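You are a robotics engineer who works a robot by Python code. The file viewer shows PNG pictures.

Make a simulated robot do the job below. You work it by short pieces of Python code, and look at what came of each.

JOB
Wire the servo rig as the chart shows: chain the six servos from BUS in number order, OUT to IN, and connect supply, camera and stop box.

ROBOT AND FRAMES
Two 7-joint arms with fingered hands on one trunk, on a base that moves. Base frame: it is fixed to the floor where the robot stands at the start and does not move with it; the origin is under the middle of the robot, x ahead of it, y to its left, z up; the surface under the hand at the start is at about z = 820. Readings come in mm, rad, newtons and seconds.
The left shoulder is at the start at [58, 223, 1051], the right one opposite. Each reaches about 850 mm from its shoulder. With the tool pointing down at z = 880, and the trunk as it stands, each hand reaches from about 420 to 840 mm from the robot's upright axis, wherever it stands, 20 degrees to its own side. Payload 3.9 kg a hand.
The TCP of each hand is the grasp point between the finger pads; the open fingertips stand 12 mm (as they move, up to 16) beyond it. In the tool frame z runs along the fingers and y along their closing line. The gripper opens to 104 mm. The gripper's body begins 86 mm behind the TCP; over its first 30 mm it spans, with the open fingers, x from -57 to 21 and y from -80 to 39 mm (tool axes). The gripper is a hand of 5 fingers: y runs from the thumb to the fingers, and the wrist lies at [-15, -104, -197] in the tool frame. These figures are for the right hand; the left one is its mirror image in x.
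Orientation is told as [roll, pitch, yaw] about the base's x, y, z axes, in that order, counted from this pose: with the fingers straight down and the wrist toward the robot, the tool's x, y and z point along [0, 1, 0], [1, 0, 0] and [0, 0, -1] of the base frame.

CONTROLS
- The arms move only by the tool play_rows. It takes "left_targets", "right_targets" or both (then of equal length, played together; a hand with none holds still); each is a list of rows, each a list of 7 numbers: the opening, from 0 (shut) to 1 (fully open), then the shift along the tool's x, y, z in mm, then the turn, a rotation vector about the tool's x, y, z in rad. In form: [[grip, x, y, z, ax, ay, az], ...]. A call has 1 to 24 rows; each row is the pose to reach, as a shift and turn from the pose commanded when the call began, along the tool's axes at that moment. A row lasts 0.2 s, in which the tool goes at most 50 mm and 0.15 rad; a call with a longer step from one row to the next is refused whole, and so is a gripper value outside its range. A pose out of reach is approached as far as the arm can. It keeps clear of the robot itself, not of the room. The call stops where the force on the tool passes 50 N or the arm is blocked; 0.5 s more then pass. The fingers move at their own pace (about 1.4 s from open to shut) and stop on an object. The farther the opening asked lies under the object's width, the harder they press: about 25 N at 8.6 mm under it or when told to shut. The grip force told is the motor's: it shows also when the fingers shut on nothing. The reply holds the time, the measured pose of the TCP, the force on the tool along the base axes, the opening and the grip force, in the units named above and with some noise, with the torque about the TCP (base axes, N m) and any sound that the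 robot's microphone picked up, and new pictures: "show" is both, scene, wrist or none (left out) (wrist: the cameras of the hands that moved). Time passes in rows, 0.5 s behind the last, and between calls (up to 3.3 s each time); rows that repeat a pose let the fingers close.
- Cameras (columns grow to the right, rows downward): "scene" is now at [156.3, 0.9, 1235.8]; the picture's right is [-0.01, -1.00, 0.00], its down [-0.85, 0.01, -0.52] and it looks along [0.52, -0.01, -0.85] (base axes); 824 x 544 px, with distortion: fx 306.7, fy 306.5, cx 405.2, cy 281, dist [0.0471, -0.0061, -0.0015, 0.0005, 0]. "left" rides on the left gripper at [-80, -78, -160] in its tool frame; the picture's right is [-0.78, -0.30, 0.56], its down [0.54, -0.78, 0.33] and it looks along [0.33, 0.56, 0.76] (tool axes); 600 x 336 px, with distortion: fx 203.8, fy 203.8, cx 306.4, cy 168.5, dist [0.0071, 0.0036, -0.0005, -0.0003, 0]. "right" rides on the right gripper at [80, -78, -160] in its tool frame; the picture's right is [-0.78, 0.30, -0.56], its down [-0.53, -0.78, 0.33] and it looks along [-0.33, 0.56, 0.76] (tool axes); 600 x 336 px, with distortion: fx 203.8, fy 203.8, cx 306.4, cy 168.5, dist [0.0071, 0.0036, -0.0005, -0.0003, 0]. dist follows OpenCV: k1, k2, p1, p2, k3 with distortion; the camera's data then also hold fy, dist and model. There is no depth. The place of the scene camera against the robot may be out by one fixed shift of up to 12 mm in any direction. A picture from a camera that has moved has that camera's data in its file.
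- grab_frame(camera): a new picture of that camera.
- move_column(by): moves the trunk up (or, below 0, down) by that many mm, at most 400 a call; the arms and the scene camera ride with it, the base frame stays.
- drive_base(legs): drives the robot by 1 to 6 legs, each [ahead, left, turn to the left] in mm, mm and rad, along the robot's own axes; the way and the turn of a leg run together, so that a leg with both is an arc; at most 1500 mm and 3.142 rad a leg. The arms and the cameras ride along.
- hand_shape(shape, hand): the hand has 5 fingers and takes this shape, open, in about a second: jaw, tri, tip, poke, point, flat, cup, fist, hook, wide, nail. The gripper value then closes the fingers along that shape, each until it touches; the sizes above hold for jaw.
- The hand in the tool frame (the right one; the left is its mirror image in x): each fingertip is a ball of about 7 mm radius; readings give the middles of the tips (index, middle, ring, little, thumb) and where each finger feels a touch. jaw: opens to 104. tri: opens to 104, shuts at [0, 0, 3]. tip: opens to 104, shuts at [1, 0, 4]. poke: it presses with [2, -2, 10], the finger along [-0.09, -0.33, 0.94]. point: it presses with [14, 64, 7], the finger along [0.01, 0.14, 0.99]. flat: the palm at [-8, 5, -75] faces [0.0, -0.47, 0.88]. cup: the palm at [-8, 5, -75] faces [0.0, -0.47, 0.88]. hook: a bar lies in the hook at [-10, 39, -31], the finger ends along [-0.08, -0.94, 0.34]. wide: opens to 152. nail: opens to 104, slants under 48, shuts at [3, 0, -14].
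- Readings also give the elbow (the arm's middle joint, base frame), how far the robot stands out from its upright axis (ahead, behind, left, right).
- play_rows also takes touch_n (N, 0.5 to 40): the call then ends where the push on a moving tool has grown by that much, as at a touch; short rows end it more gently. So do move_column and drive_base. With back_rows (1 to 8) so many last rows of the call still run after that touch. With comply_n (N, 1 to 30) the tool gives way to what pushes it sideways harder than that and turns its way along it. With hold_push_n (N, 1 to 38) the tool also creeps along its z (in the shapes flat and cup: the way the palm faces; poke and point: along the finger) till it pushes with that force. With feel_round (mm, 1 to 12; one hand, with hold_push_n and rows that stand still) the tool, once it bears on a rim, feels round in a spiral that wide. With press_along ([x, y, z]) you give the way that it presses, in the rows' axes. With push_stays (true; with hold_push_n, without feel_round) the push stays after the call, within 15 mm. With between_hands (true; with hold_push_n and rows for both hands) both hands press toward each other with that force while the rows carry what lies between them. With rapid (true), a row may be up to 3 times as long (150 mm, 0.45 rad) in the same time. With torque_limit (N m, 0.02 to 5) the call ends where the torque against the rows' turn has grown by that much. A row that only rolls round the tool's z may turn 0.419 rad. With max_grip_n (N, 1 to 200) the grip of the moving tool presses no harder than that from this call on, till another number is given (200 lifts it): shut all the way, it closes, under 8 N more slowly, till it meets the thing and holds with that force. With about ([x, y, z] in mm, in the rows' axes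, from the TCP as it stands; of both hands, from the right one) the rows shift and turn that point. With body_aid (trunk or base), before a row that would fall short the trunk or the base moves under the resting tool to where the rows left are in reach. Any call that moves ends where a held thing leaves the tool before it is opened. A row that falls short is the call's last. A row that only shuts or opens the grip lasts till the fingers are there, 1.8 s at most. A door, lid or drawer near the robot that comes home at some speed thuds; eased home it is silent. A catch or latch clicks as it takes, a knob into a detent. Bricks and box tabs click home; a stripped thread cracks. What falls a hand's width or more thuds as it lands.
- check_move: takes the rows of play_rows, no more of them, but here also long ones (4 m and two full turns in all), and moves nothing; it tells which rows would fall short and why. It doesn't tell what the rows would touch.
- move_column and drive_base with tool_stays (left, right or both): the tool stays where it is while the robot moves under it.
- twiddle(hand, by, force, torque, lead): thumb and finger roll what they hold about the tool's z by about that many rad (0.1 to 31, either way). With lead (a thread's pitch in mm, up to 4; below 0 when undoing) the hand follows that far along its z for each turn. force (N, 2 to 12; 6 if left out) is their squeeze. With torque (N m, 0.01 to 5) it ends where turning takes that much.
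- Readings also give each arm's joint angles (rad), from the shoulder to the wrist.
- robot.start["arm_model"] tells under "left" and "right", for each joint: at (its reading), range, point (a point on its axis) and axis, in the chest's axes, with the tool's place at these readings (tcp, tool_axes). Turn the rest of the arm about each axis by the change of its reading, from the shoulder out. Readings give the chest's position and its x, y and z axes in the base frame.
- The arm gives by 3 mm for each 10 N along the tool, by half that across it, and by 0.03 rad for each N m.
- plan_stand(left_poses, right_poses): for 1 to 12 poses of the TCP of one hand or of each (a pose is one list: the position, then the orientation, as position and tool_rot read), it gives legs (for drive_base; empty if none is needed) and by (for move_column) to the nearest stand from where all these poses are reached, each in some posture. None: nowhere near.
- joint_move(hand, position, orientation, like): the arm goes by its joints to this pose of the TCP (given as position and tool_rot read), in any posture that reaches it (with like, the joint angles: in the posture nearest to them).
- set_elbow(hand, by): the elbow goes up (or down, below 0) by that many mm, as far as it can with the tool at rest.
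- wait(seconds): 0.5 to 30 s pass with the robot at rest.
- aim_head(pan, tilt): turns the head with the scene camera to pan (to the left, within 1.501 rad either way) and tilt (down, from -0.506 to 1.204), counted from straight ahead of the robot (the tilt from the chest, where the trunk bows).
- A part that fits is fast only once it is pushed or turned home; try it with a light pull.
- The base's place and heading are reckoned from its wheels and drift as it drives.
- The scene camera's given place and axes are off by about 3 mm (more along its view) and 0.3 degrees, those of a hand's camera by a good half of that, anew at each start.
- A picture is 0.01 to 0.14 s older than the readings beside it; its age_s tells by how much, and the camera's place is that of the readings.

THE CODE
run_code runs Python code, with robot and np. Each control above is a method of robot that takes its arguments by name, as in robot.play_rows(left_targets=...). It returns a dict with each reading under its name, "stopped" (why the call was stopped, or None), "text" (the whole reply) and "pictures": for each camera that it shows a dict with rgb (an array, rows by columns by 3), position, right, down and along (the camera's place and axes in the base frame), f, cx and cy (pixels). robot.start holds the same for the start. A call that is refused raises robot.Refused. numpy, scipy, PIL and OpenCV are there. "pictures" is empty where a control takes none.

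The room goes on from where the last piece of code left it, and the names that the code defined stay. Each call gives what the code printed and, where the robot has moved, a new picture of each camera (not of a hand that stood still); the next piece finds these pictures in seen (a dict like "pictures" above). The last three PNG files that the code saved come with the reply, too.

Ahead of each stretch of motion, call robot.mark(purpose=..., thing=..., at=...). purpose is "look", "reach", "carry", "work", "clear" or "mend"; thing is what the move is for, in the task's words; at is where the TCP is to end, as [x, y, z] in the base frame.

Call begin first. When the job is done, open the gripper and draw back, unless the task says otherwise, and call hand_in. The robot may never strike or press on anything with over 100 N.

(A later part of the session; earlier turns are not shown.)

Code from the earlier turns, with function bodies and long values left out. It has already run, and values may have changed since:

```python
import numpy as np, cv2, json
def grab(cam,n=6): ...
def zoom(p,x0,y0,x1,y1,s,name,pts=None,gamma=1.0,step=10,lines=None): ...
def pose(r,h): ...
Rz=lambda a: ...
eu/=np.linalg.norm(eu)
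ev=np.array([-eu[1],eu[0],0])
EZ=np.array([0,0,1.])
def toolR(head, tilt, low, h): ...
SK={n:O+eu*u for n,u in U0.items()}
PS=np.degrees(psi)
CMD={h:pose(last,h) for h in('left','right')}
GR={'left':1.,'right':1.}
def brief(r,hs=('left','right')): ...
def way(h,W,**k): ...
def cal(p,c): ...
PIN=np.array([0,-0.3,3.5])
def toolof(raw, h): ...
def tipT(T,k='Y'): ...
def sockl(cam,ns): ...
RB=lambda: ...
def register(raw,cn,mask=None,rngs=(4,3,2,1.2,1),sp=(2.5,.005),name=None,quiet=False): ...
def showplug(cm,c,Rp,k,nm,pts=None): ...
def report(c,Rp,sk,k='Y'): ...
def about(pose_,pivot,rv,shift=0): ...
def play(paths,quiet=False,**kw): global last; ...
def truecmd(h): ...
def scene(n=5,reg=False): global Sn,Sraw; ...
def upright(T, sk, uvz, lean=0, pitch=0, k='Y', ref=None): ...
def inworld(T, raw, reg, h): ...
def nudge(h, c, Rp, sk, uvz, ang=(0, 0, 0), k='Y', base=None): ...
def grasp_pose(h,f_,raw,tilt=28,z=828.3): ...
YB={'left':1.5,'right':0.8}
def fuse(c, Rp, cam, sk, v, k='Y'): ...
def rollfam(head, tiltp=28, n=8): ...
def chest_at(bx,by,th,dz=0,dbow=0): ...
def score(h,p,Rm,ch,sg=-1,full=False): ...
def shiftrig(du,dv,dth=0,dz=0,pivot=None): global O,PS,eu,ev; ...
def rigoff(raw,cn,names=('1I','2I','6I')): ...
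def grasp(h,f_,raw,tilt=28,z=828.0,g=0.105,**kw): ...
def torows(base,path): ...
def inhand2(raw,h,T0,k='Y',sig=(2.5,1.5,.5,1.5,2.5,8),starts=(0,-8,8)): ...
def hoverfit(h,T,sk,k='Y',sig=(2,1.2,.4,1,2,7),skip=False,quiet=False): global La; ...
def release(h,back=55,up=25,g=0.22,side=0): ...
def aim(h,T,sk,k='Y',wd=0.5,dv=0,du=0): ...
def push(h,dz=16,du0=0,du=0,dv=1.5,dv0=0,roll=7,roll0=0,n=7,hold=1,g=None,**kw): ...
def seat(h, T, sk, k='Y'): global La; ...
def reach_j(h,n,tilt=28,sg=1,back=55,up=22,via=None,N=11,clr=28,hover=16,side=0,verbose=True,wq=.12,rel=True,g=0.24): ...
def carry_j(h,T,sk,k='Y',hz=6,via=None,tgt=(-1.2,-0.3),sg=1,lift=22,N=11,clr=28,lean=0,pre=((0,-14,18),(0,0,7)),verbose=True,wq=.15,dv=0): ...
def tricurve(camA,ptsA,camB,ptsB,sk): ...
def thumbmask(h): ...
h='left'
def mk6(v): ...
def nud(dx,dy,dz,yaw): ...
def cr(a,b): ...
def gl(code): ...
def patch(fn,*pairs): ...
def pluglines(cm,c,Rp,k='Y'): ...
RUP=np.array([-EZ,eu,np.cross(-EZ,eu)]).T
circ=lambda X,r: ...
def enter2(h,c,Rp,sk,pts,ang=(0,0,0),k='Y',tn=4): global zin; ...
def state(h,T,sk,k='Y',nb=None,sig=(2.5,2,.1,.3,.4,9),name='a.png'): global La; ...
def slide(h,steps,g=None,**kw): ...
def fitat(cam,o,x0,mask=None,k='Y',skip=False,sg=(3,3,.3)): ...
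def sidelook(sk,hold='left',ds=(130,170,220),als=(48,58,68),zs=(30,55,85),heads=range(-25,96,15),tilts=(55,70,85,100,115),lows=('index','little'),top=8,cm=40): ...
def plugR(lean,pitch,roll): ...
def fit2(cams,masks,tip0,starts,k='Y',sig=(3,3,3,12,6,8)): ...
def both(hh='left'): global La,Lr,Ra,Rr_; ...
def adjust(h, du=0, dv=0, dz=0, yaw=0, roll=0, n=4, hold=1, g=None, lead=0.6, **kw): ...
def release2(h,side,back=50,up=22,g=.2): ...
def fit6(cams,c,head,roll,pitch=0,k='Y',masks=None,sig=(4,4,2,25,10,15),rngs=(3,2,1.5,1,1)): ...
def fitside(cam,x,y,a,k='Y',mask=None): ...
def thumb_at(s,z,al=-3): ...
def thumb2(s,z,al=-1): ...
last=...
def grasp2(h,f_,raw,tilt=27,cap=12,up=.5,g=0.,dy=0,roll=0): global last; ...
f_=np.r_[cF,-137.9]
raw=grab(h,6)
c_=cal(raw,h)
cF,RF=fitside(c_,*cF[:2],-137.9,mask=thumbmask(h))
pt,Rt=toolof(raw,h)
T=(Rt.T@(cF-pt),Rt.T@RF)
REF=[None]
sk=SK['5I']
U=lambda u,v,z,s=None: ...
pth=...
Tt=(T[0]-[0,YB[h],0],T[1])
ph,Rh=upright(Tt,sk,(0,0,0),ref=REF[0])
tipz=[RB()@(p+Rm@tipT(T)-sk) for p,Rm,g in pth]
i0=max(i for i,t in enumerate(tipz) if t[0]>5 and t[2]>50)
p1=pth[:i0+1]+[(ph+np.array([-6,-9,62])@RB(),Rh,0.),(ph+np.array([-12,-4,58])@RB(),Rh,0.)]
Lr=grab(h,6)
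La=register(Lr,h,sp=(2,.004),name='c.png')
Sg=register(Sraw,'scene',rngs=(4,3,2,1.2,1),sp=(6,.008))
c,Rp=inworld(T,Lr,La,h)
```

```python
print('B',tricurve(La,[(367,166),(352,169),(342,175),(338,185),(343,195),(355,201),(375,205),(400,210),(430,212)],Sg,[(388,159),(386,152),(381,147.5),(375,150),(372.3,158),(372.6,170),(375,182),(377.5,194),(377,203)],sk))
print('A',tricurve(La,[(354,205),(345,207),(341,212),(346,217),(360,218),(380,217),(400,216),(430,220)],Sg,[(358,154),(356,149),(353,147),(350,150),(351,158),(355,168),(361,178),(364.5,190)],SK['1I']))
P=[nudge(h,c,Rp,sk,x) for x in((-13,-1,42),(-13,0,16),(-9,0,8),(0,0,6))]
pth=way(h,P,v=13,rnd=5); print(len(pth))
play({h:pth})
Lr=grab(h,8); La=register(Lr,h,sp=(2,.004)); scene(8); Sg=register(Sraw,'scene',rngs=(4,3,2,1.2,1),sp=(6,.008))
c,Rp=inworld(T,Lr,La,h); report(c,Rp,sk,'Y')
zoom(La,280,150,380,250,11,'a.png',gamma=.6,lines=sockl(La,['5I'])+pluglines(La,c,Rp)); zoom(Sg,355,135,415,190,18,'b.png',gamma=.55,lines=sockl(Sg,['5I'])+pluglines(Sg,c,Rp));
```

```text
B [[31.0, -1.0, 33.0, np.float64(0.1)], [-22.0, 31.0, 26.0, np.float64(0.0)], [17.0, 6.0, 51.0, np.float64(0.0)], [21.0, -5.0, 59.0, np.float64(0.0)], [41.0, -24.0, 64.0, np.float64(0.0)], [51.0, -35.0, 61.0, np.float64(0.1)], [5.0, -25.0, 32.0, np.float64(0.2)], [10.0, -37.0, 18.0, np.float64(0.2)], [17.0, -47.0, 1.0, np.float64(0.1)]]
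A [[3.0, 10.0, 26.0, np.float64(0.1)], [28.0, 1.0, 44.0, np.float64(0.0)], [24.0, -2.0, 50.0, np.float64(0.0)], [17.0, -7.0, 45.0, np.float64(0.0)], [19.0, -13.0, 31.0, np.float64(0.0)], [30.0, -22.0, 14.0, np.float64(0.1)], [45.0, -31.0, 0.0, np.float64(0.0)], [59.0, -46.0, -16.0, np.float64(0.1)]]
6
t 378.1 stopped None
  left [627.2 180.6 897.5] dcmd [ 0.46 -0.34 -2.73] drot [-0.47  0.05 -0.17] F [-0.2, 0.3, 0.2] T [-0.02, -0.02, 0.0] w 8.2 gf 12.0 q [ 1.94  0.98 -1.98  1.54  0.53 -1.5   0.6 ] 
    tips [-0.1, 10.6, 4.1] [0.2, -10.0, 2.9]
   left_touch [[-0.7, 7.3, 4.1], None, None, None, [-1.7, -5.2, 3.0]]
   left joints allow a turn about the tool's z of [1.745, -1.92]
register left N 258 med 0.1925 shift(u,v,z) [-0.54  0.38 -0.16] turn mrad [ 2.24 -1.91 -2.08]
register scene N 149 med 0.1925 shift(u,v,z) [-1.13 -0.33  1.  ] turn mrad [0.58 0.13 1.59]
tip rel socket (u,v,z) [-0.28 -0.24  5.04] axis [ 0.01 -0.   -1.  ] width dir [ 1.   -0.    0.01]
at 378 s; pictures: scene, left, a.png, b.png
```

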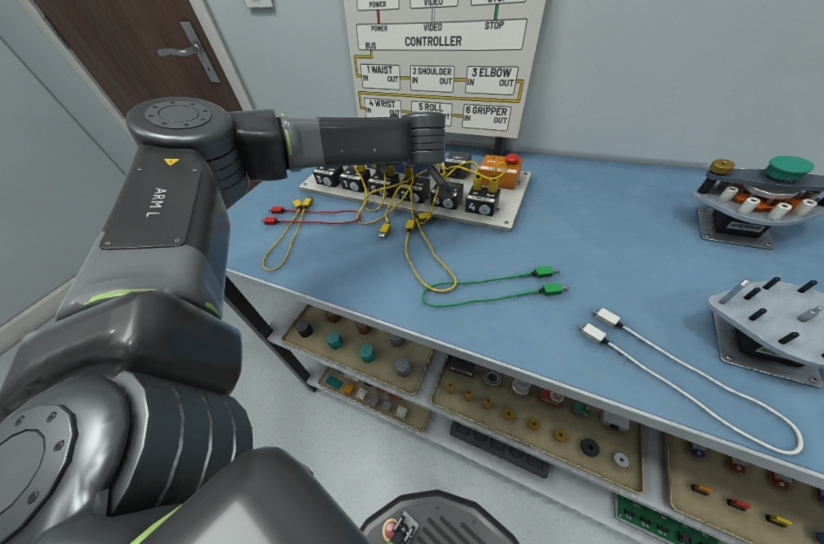

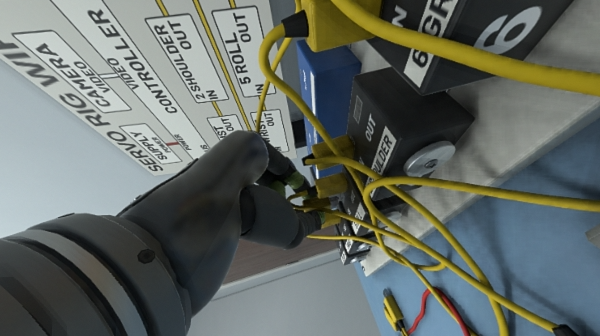

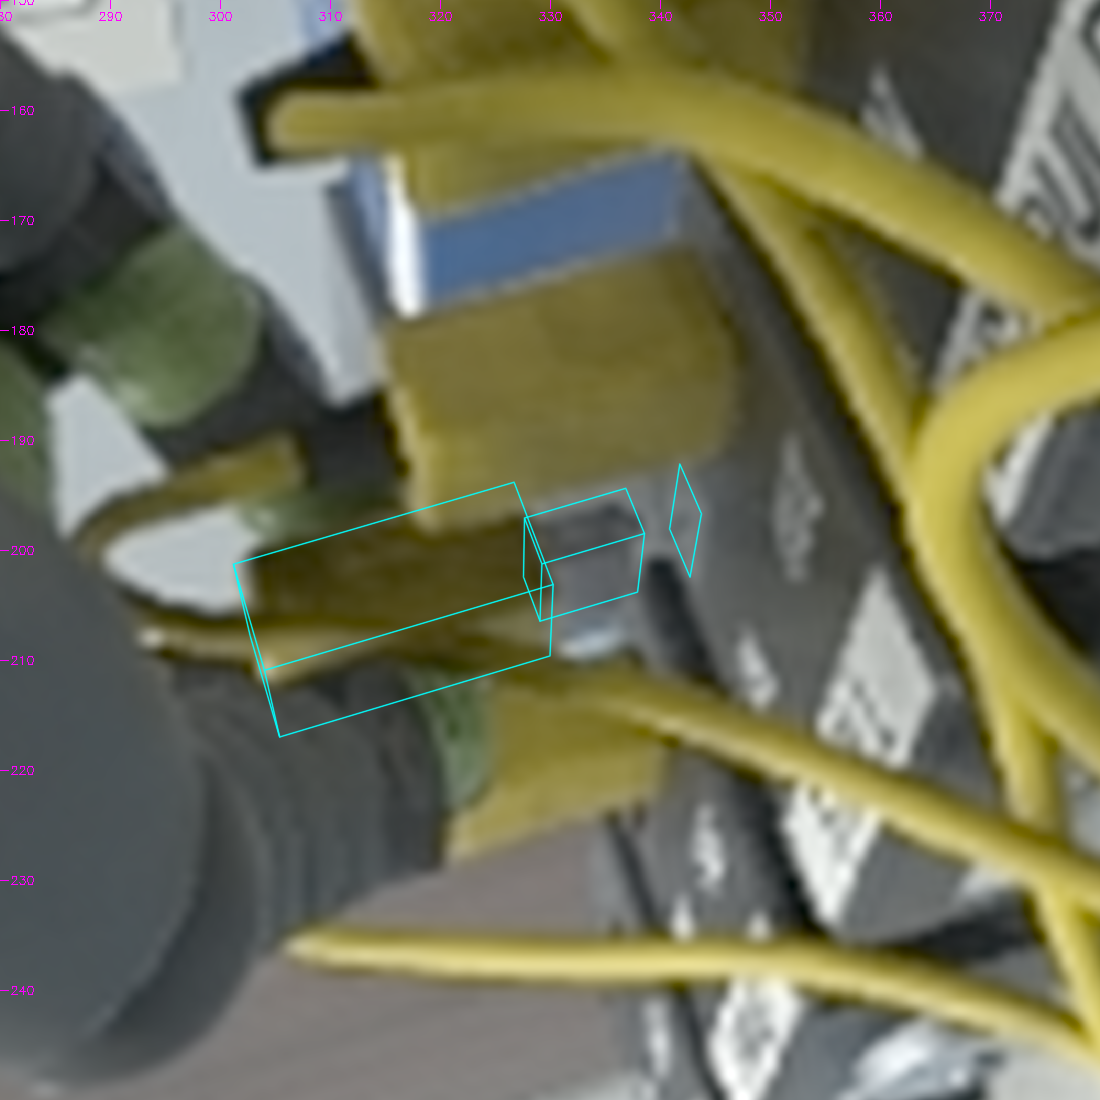

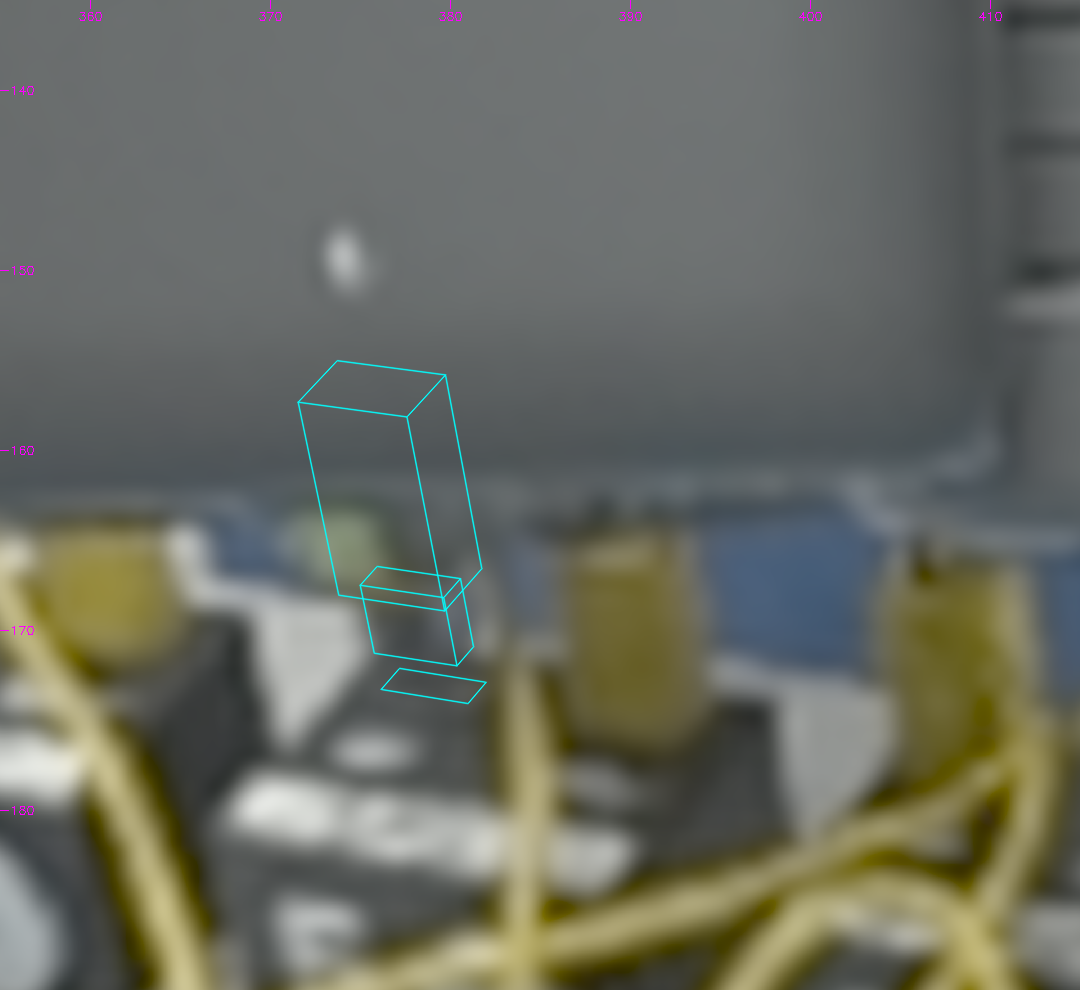

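```python
Lr=grab(h,20); La=register(Lr,h,sp=(2,.004),quiet=True); c,Rp=inworld(T,Lr,La,h); report(c,Rp,sk,'Y')
def stretch(cam,x0,y0,x1,y1,s,name,lines=None,pc=(2,90),pts=None):
    q=dict(cam); f=cam['f32'].copy(); sub=f[y0:y1,x0:x1]; lo,hi=np.percentile(sub,pc); q['f32']=np.clip((f-lo)/(hi-lo)*230+12,0,255); zoom(q,x0,y0,x1,y1,s,name,lines=lines,pts=pts,step=5)
stretch(La,296,186,350,220,24,'a.png'); stretch(La,296,186,350,220,24,'b.png',lines=sockl(La,['5I'])+pluglines(La,c,Rp))
scene(20); Sg=register(Sraw,'scene',rngs=(3,2,1.2,1),sp=(6,.008),quiet=True); stretch(Sg,368,160,396,180,40,'c.png',lines=sockl(Sg,['5I'])+pluglines(Sg,c,Rp)+pluglines(Sg,SK['5O']+EZ*12,RUP),pc=(2,80))
```

```text
tip rel socket (u,v,z) [-0.28 -0.24  5.04] axis [ 0.01 -0.   -1.  ] width dir [ 1.   -0.    0.01]
at 378 s; pictures: a.png, b.png, c.png
```

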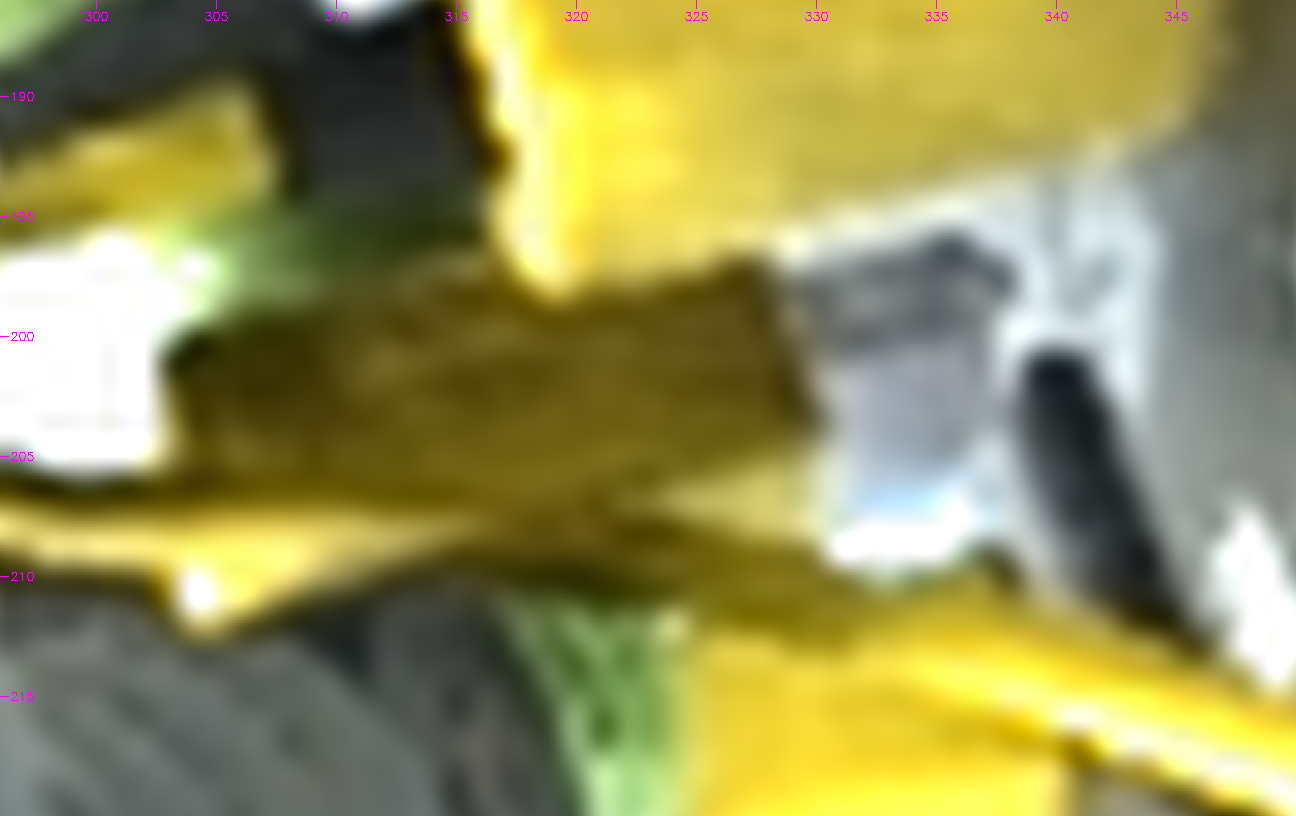

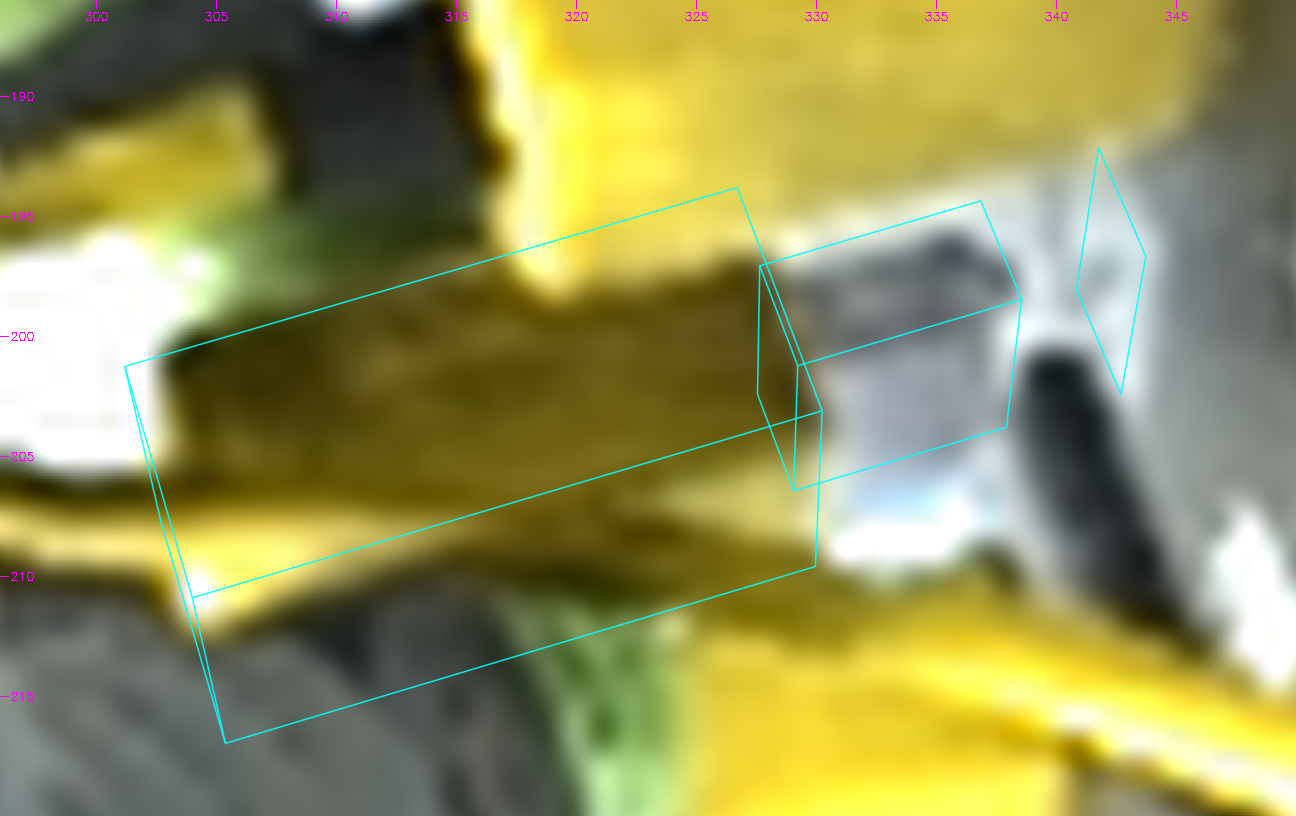

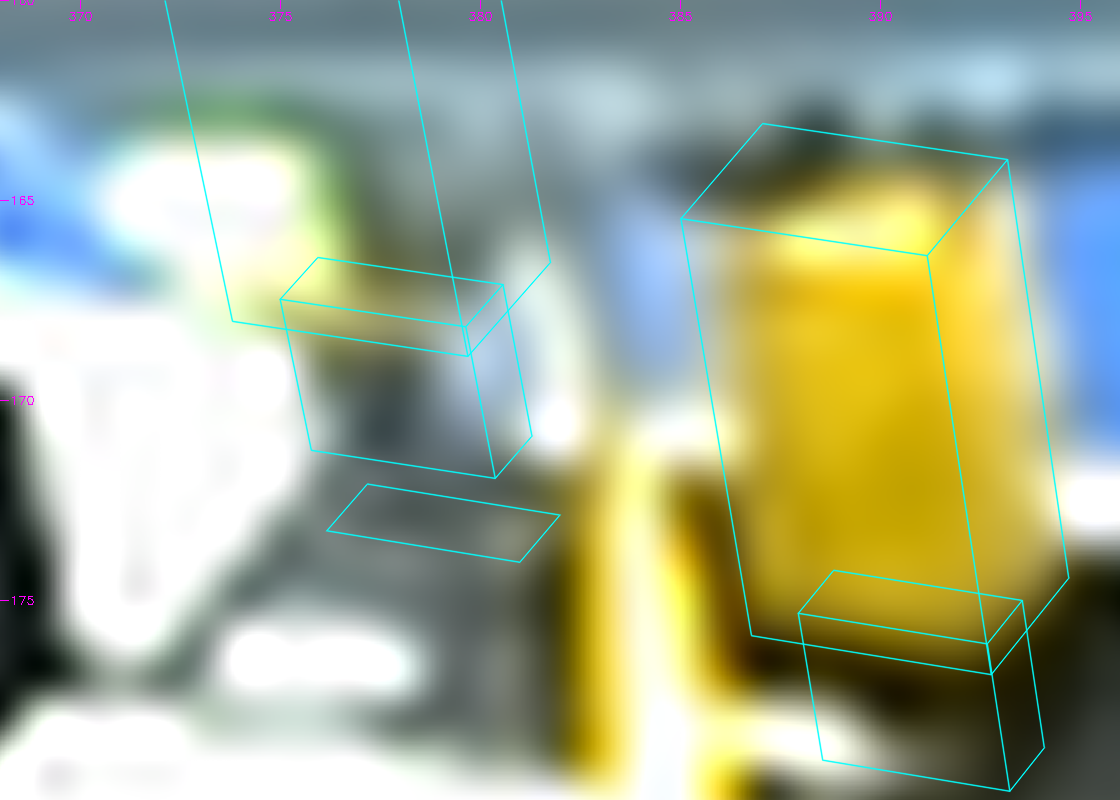

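```python
T=(T[0]+np.array([0,-.75,0]),T[1]); c,Rp=inworld(T,Lr,La,h); report(c,Rp,sk,'Y')
CMD[h]=(truecmd(h),CMD[h][1]); zb=pose(last,h)[0].copy()
pth=[(*nudge(h,c,Rp,sk,(0.2,0,z)),0.) for z in(3.5,2,.5,-1,-2.5,-4,-5.5,-7)]
robot.mark(purpose='work',thing='yellow lead plug into servo 5 IN',at=(sk+EZ*19).tolist())
play({h:pth},touch_n=4); print('moved',RB()@(pose(last,h)[0]-zb))
def look1(T,sk,k='Y',box=(296,186,350,220),name='b.png',s=24,pc=(2,90)):
    global Lr,La
    grab(h,1); Lr=grab(h,10); La=register(Lr,h,sp=(2,.004),quiet=True); c,Rp=inworld(T,Lr,La,h); report(c,Rp,sk,k)
    near=sorted(SK,key=lambda n:np.linalg.norm(SK[n]-sk))[:1]
    stretch(La,*box,s,name,lines=sockl(La,near)+pluglines(La,c,Rp,k),pc=pc); return c,Rp
c,Rp=look1(T,sk)
```

```text
tip rel socket (u,v,z) [-0.28 -0.99  5.02] axis [ 0.01 -0.   -1.  ] width dir [ 1.   -0.    0.01]
t 380.0 stopped stopped in row 7 (left hand): the force on the tool changed by as much as was asked; the commanded pose now lies on the row's line, as far along as the tool got
  left [628.  181.  892.8] dcmd [0. 0. 0.] drot [0. 0. 0.] F [1.2, 1.0, 2.2] T [-0.06, -0.03, -0.02] w 8.2 gf 12.1 q [ 1.93  0.98 -1.98  1.53  0.52 -1.5   0.61] 
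    tips [-0.1, 10.6, 4.1] [0.2, -10.0, 2.9]
   left_touch [[-1.2, 6.6, 4.9], None, None, None, [-0.5, -4.1, 3.1]]
   left joints allow a turn about the tool's z of [1.745, -1.92]
   stopped in row 7 (left hand) the force on the tool changed by as much as was asked; the commanded pose now lies on the row's line, as far along as the tool got
moved [-0.2   0.87 -4.7 ]
tip rel socket (u,v,z) [ 0.09  0.39 -0.38] axis [ 0.01 -0.   -1.  ] width dir [ 1.   -0.01  0.01]
at 380 s; pictures: scene, left, b.png
```

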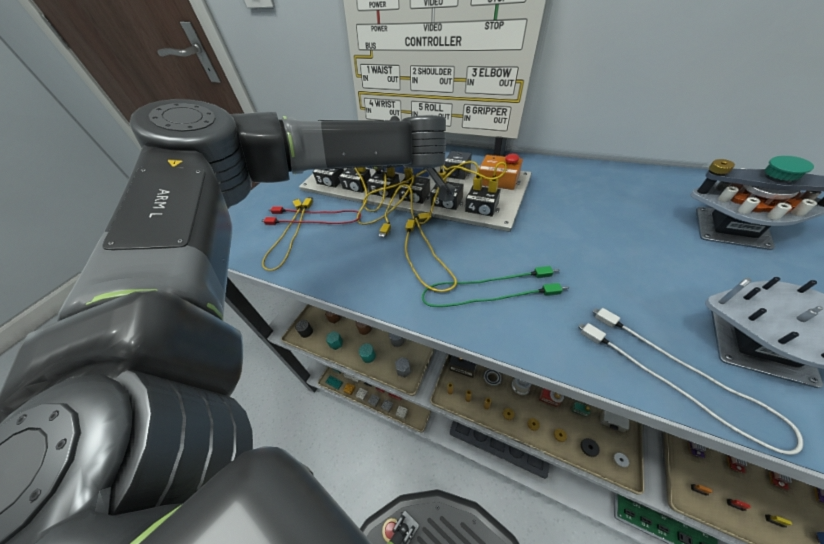

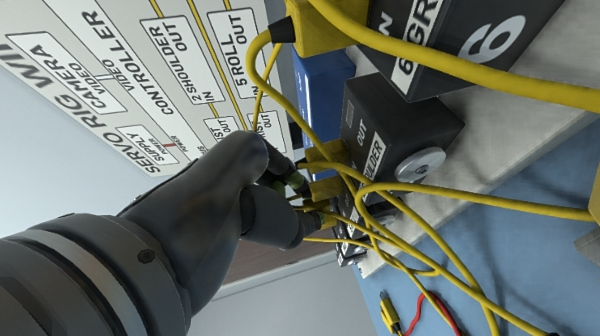

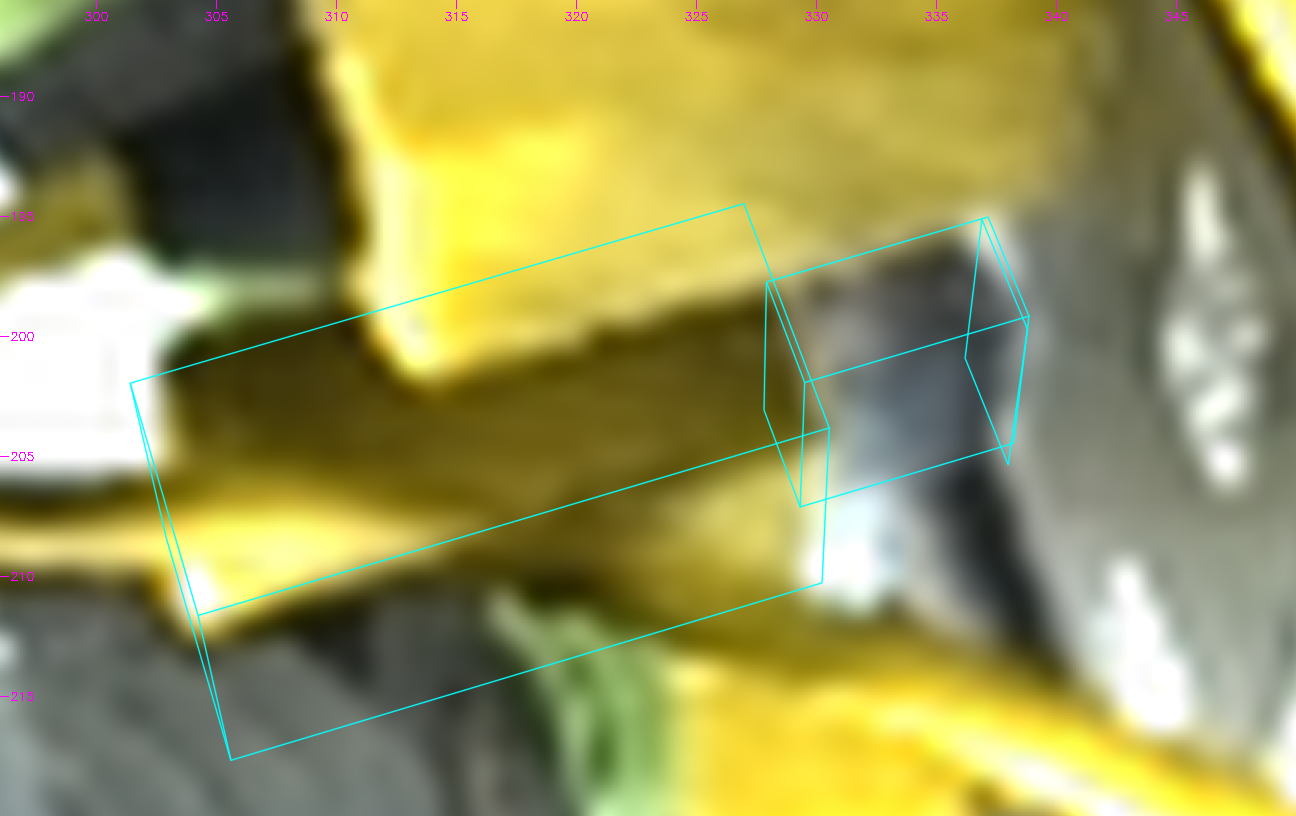

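```python
r=robot.wait(seconds=0.6); last=r; F=np.array(r.get('left_mean force',r['left_force'])); print('F uvz',RB()@F,r['left_ft_torque'],r['left_touch'],RB()@(truecmd(h)-pose(r,h)[0]))
scene(24); Sg=register(Sraw,'scene',rngs=(3,2,1.2,1),sp=(6,.008),quiet=True); stretch(Sg,368,160,396,180,40,'c.png',lines=pluglines(Sg,c,Rp)+pluglines(Sg,SK['5O']+EZ*12,RUP),pc=(1,70))
stretch(Sg,368,160,396,180,40,'a.png',pc=(1,70))
stretch(La,322,190,346,212,40,'b.png',pc=(1,85))
```

```text
F uvz [-0.01  0.11  2.08] [-0.05, 0.03, -0.03] [[-1.4, 6.9, 4.3], None, None, None, [0.8, -5.2, 3.0]] [ 0.9   0.69 -0.97]
at 381 s; pictures: scene, c.png, a.png, b.png
```

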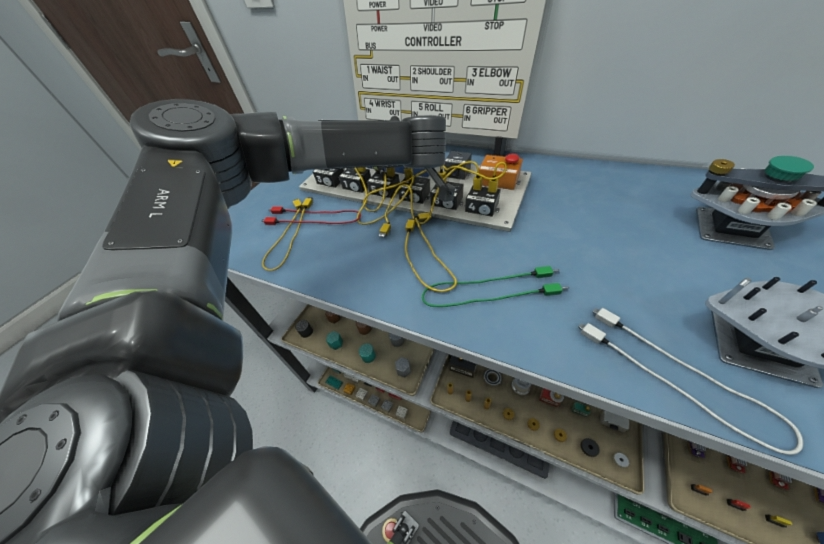

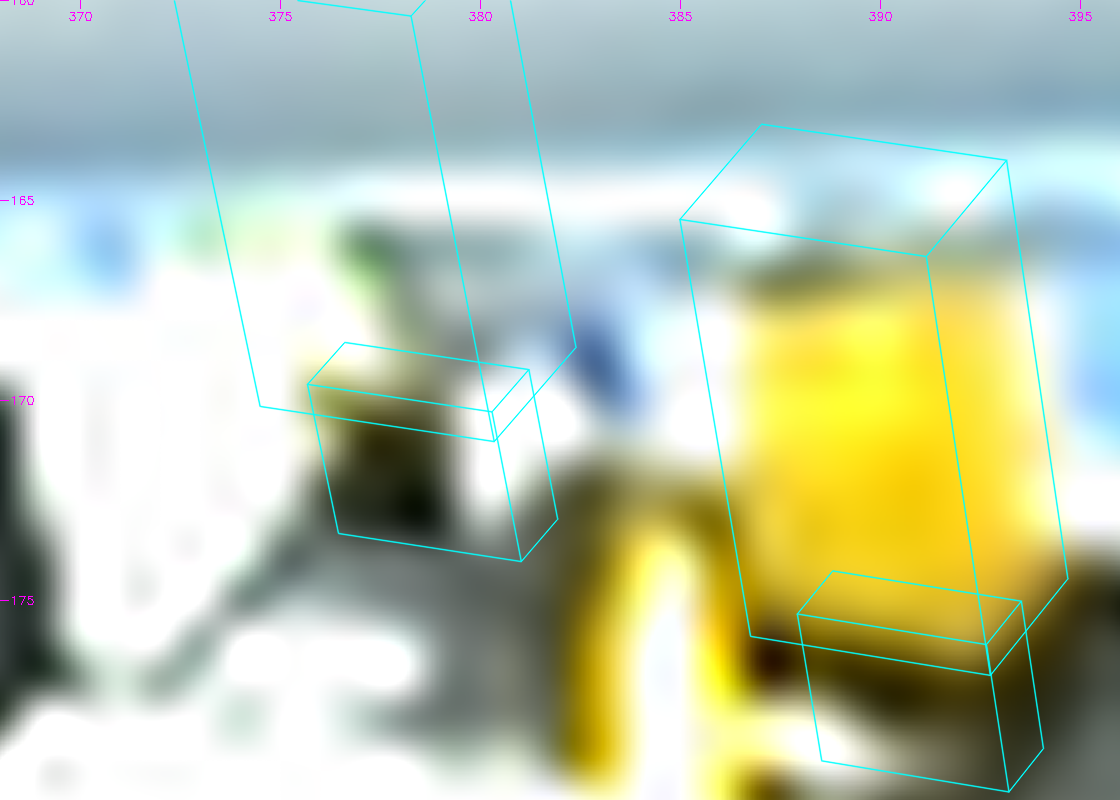

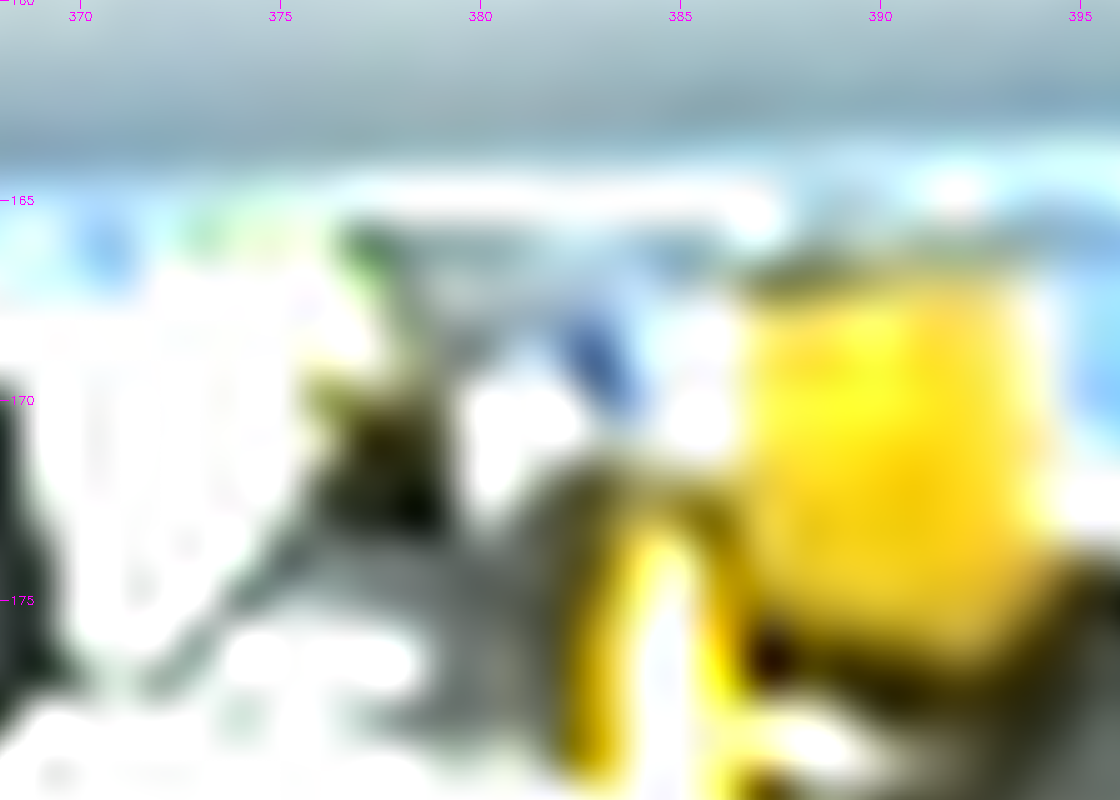

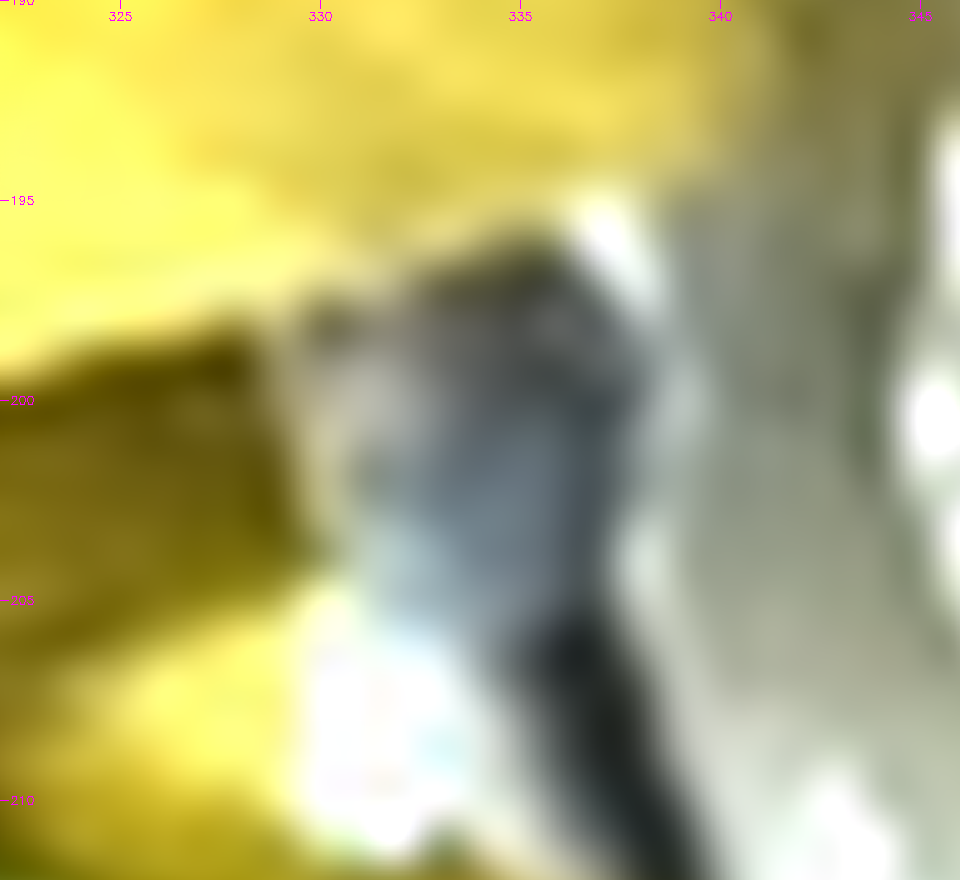

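```python
CMD[h]=(truecmd(h),CMD[h][1]); b_=CMD[h]; zb=pose(last,h)[0].copy(); tipw=sk+np.array([-2,1.1,0])@RB()
def at(u,v,z,le): return (*about(b_,tipw,ev*np.radians(le),np.array([u,v,z])@RB()),0.)
robot.mark(purpose='mend',thing='yellow lead plug into servo 5 IN',at=(sk+EZ*19).tolist())
play({h:[at(0,0,3,-2),at(1.2,-.9,4.5,-5),at(2.2,-1.3,4,-7)]},quiet=True)
play({h:[at(2.3,-1.3,z,-7) for z in(2.6,1.4,.3)]+[at(2.0,-1.3,-.8,-7),at(1.5,-1.3,-2,-7),at(1.5,-1.3,-3.5,-7),at(1.6,-1.3,-5,-7),at(1.7,-1.3,-6.5,-7)]},touch_n=4); print('moved',RB()@(pose(last,h)[0]-zb))
c,Rp=look1(T,sk)
scene(16); Sg=register(Sraw,'scene',rngs=(3,2,1.2,1),sp=(6,.008),quiet=True); stretch(Sg,368,160,396,180,40,'c.png',lines=pluglines(Sg,c,Rp)+sockl(Sg,['5I']),pc=(1,70))
```

```text
t 383.5 stopped stopped in row 7 (left hand): the force on the tool changed by as much as was asked; the commanded pose now lies on the row's line, as far along as the tool got
  left [625.6 182.1 891.8] dcmd [0. 0. 0.] drot [0. 0. 0.] F [1.9, 0.2, 0.7] T [-0.08, -0.03, 0.0] w 8.2 gf 12.3 q [ 1.93  1.02 -1.92  1.54  0.59 -1.45  0.61] 
    tips [-0.1, 10.6, 4.1] [-1.2, -9.7, 3.9]
   left_touch [[-1.1, 7.3, 3.7], None, None, None, [-0.6, -4.9, 3.6]]
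   left joints allow a turn about the tool's z of [1.745, -1.92]
   stopped in row 7 (left hand) the force on the tool changed by as much as was asked; the commanded pose now lies on the row's line, as far along as the tool got
moved [-1.53 -1.99 -1.  ]
tip rel socket (u,v,z) [ 2.42 -1.35 -1.28] axis [ 0.13 -0.   -0.99] width dir [ 0.99 -0.01  0.13]
at 383 s; pictures: scene, left, b.png, c.png
```

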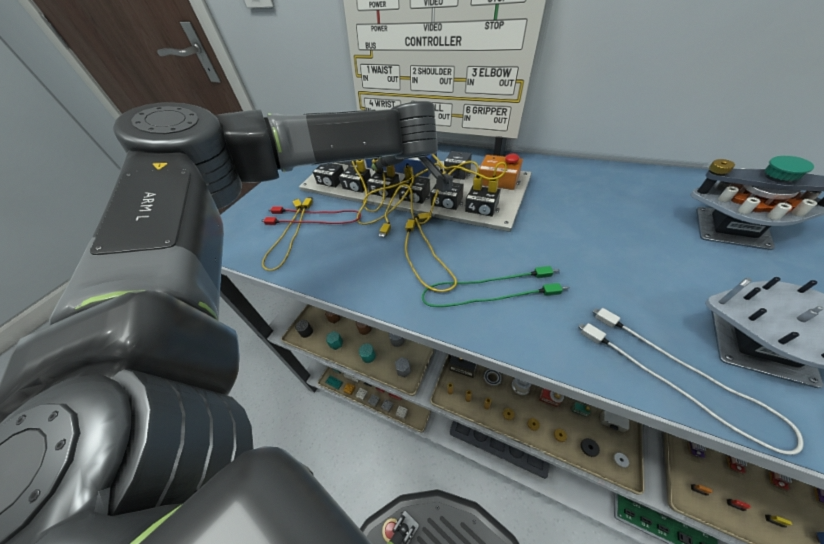

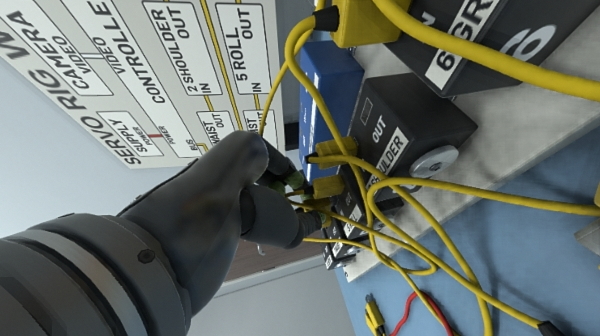

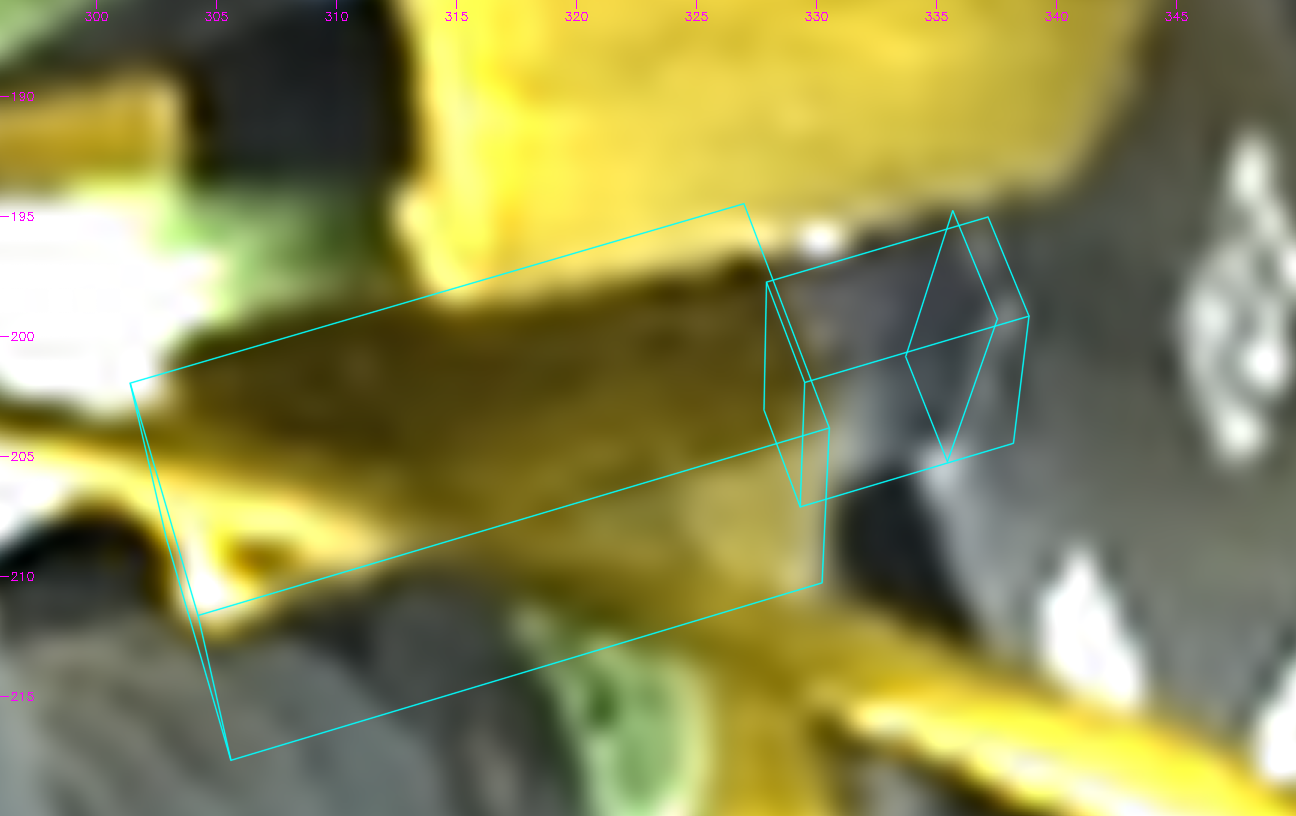

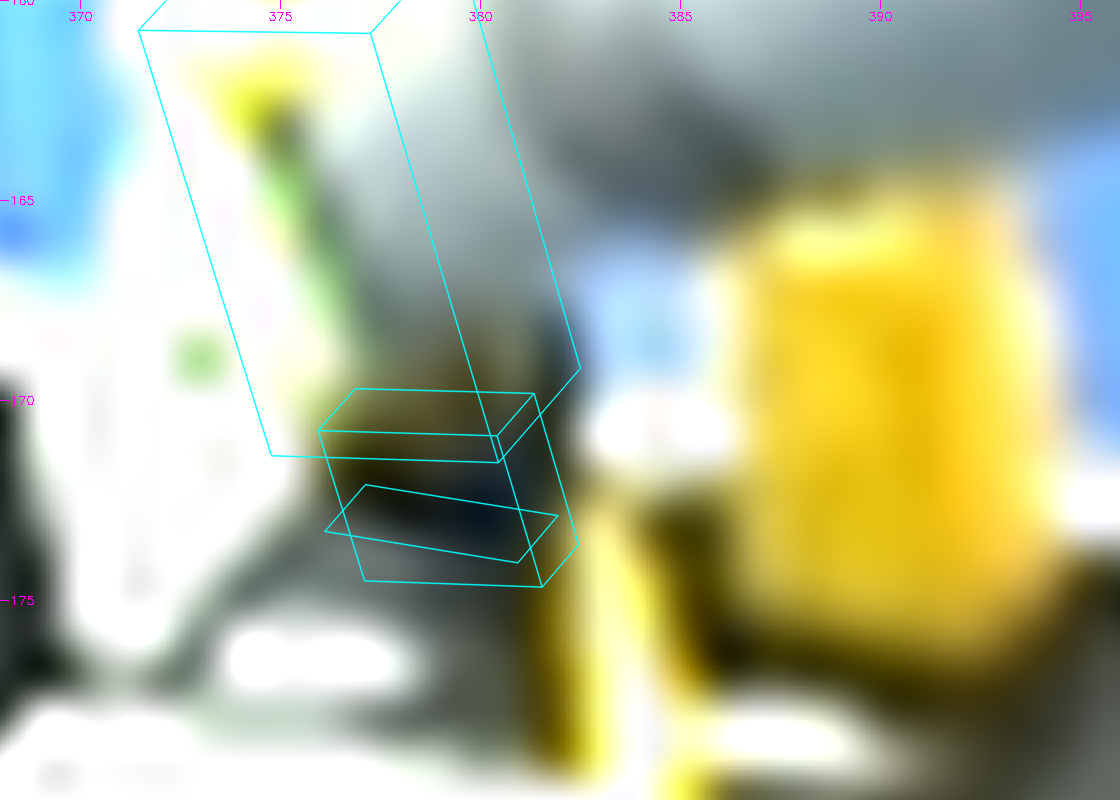

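```python
def adj2(h,du=0,dv=0,dz=0,rv=0,ru=0,rz=0,du0=0,dv0=0,rv0=0,ru0=0,n=4,hold=1,g=None,**kw):
    # *0 parts come at once, the others build up with the push (dz down); turns in degrees about v, u, z through the pinch
    CMD[h]=(truecmd(h),CMD[h][1]); b=CMD[h]; pv=b[0]+b[1]@PIN; rows=[]; z0=pose(last,h)[0].copy()
    for t in np.linspace(0,1,n+1)[1:]:
        e=min(1,t*n/1.8); rows.append((*about(b,pv,np.radians(ev*(rv*t+rv0*e)+eu*(ru*t+ru0*e)+EZ*rz*e),eu*(du*t+du0*e)+ev*(dv*t+dv0*e)-EZ*dz*t),GR[h] if g is None else g))
    r=play({h:rows+[rows[-1]]*hold},**kw); print('moved',RB()@(pose(r,h)[0]-z0),'F uvz',RB()@np.array(r[h+'_force'])); return r
adj2(h,du0=1.8,dv0=1.0,rv0=4,dz=7,dv=-.8,ru=2.5,max_grip_n=13)
c,Rp=look1(T,sk)
```

```text
t 384.5 stopped None
  left [627.8 179.8 889.6] dcmd [ 0.16 -0.08  5.21] drot [-0.02 -0.14  0.02] F [1.8, 1.5, 8.7] T [-0.12, -0.04, 0.04] w 8.3 gf 12.4 q [ 1.9   1.   -1.95  1.56  0.5  -1.48  0.67] 
    tips [-0.1, 10.6, 4.1] [1.7, -10.2, 1.6]
   left_touch [[-0.4, 7.0, 4.0], None, None, None, [0.6, -5.1, 2.7]]
   left joints allow a turn about the tool's z of [1.92, -1.92]
moved [ 2.76  1.58 -2.2 ] F uvz [-1.02  2.11  8.7 ]
tip rel socket (u,v,z) [ 2.68  0.85 -3.89] axis [ 0.06  0.05 -1.  ] width dir [ 1.   -0.01  0.06]
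at 385 s; pictures: scene, left, b.png
```

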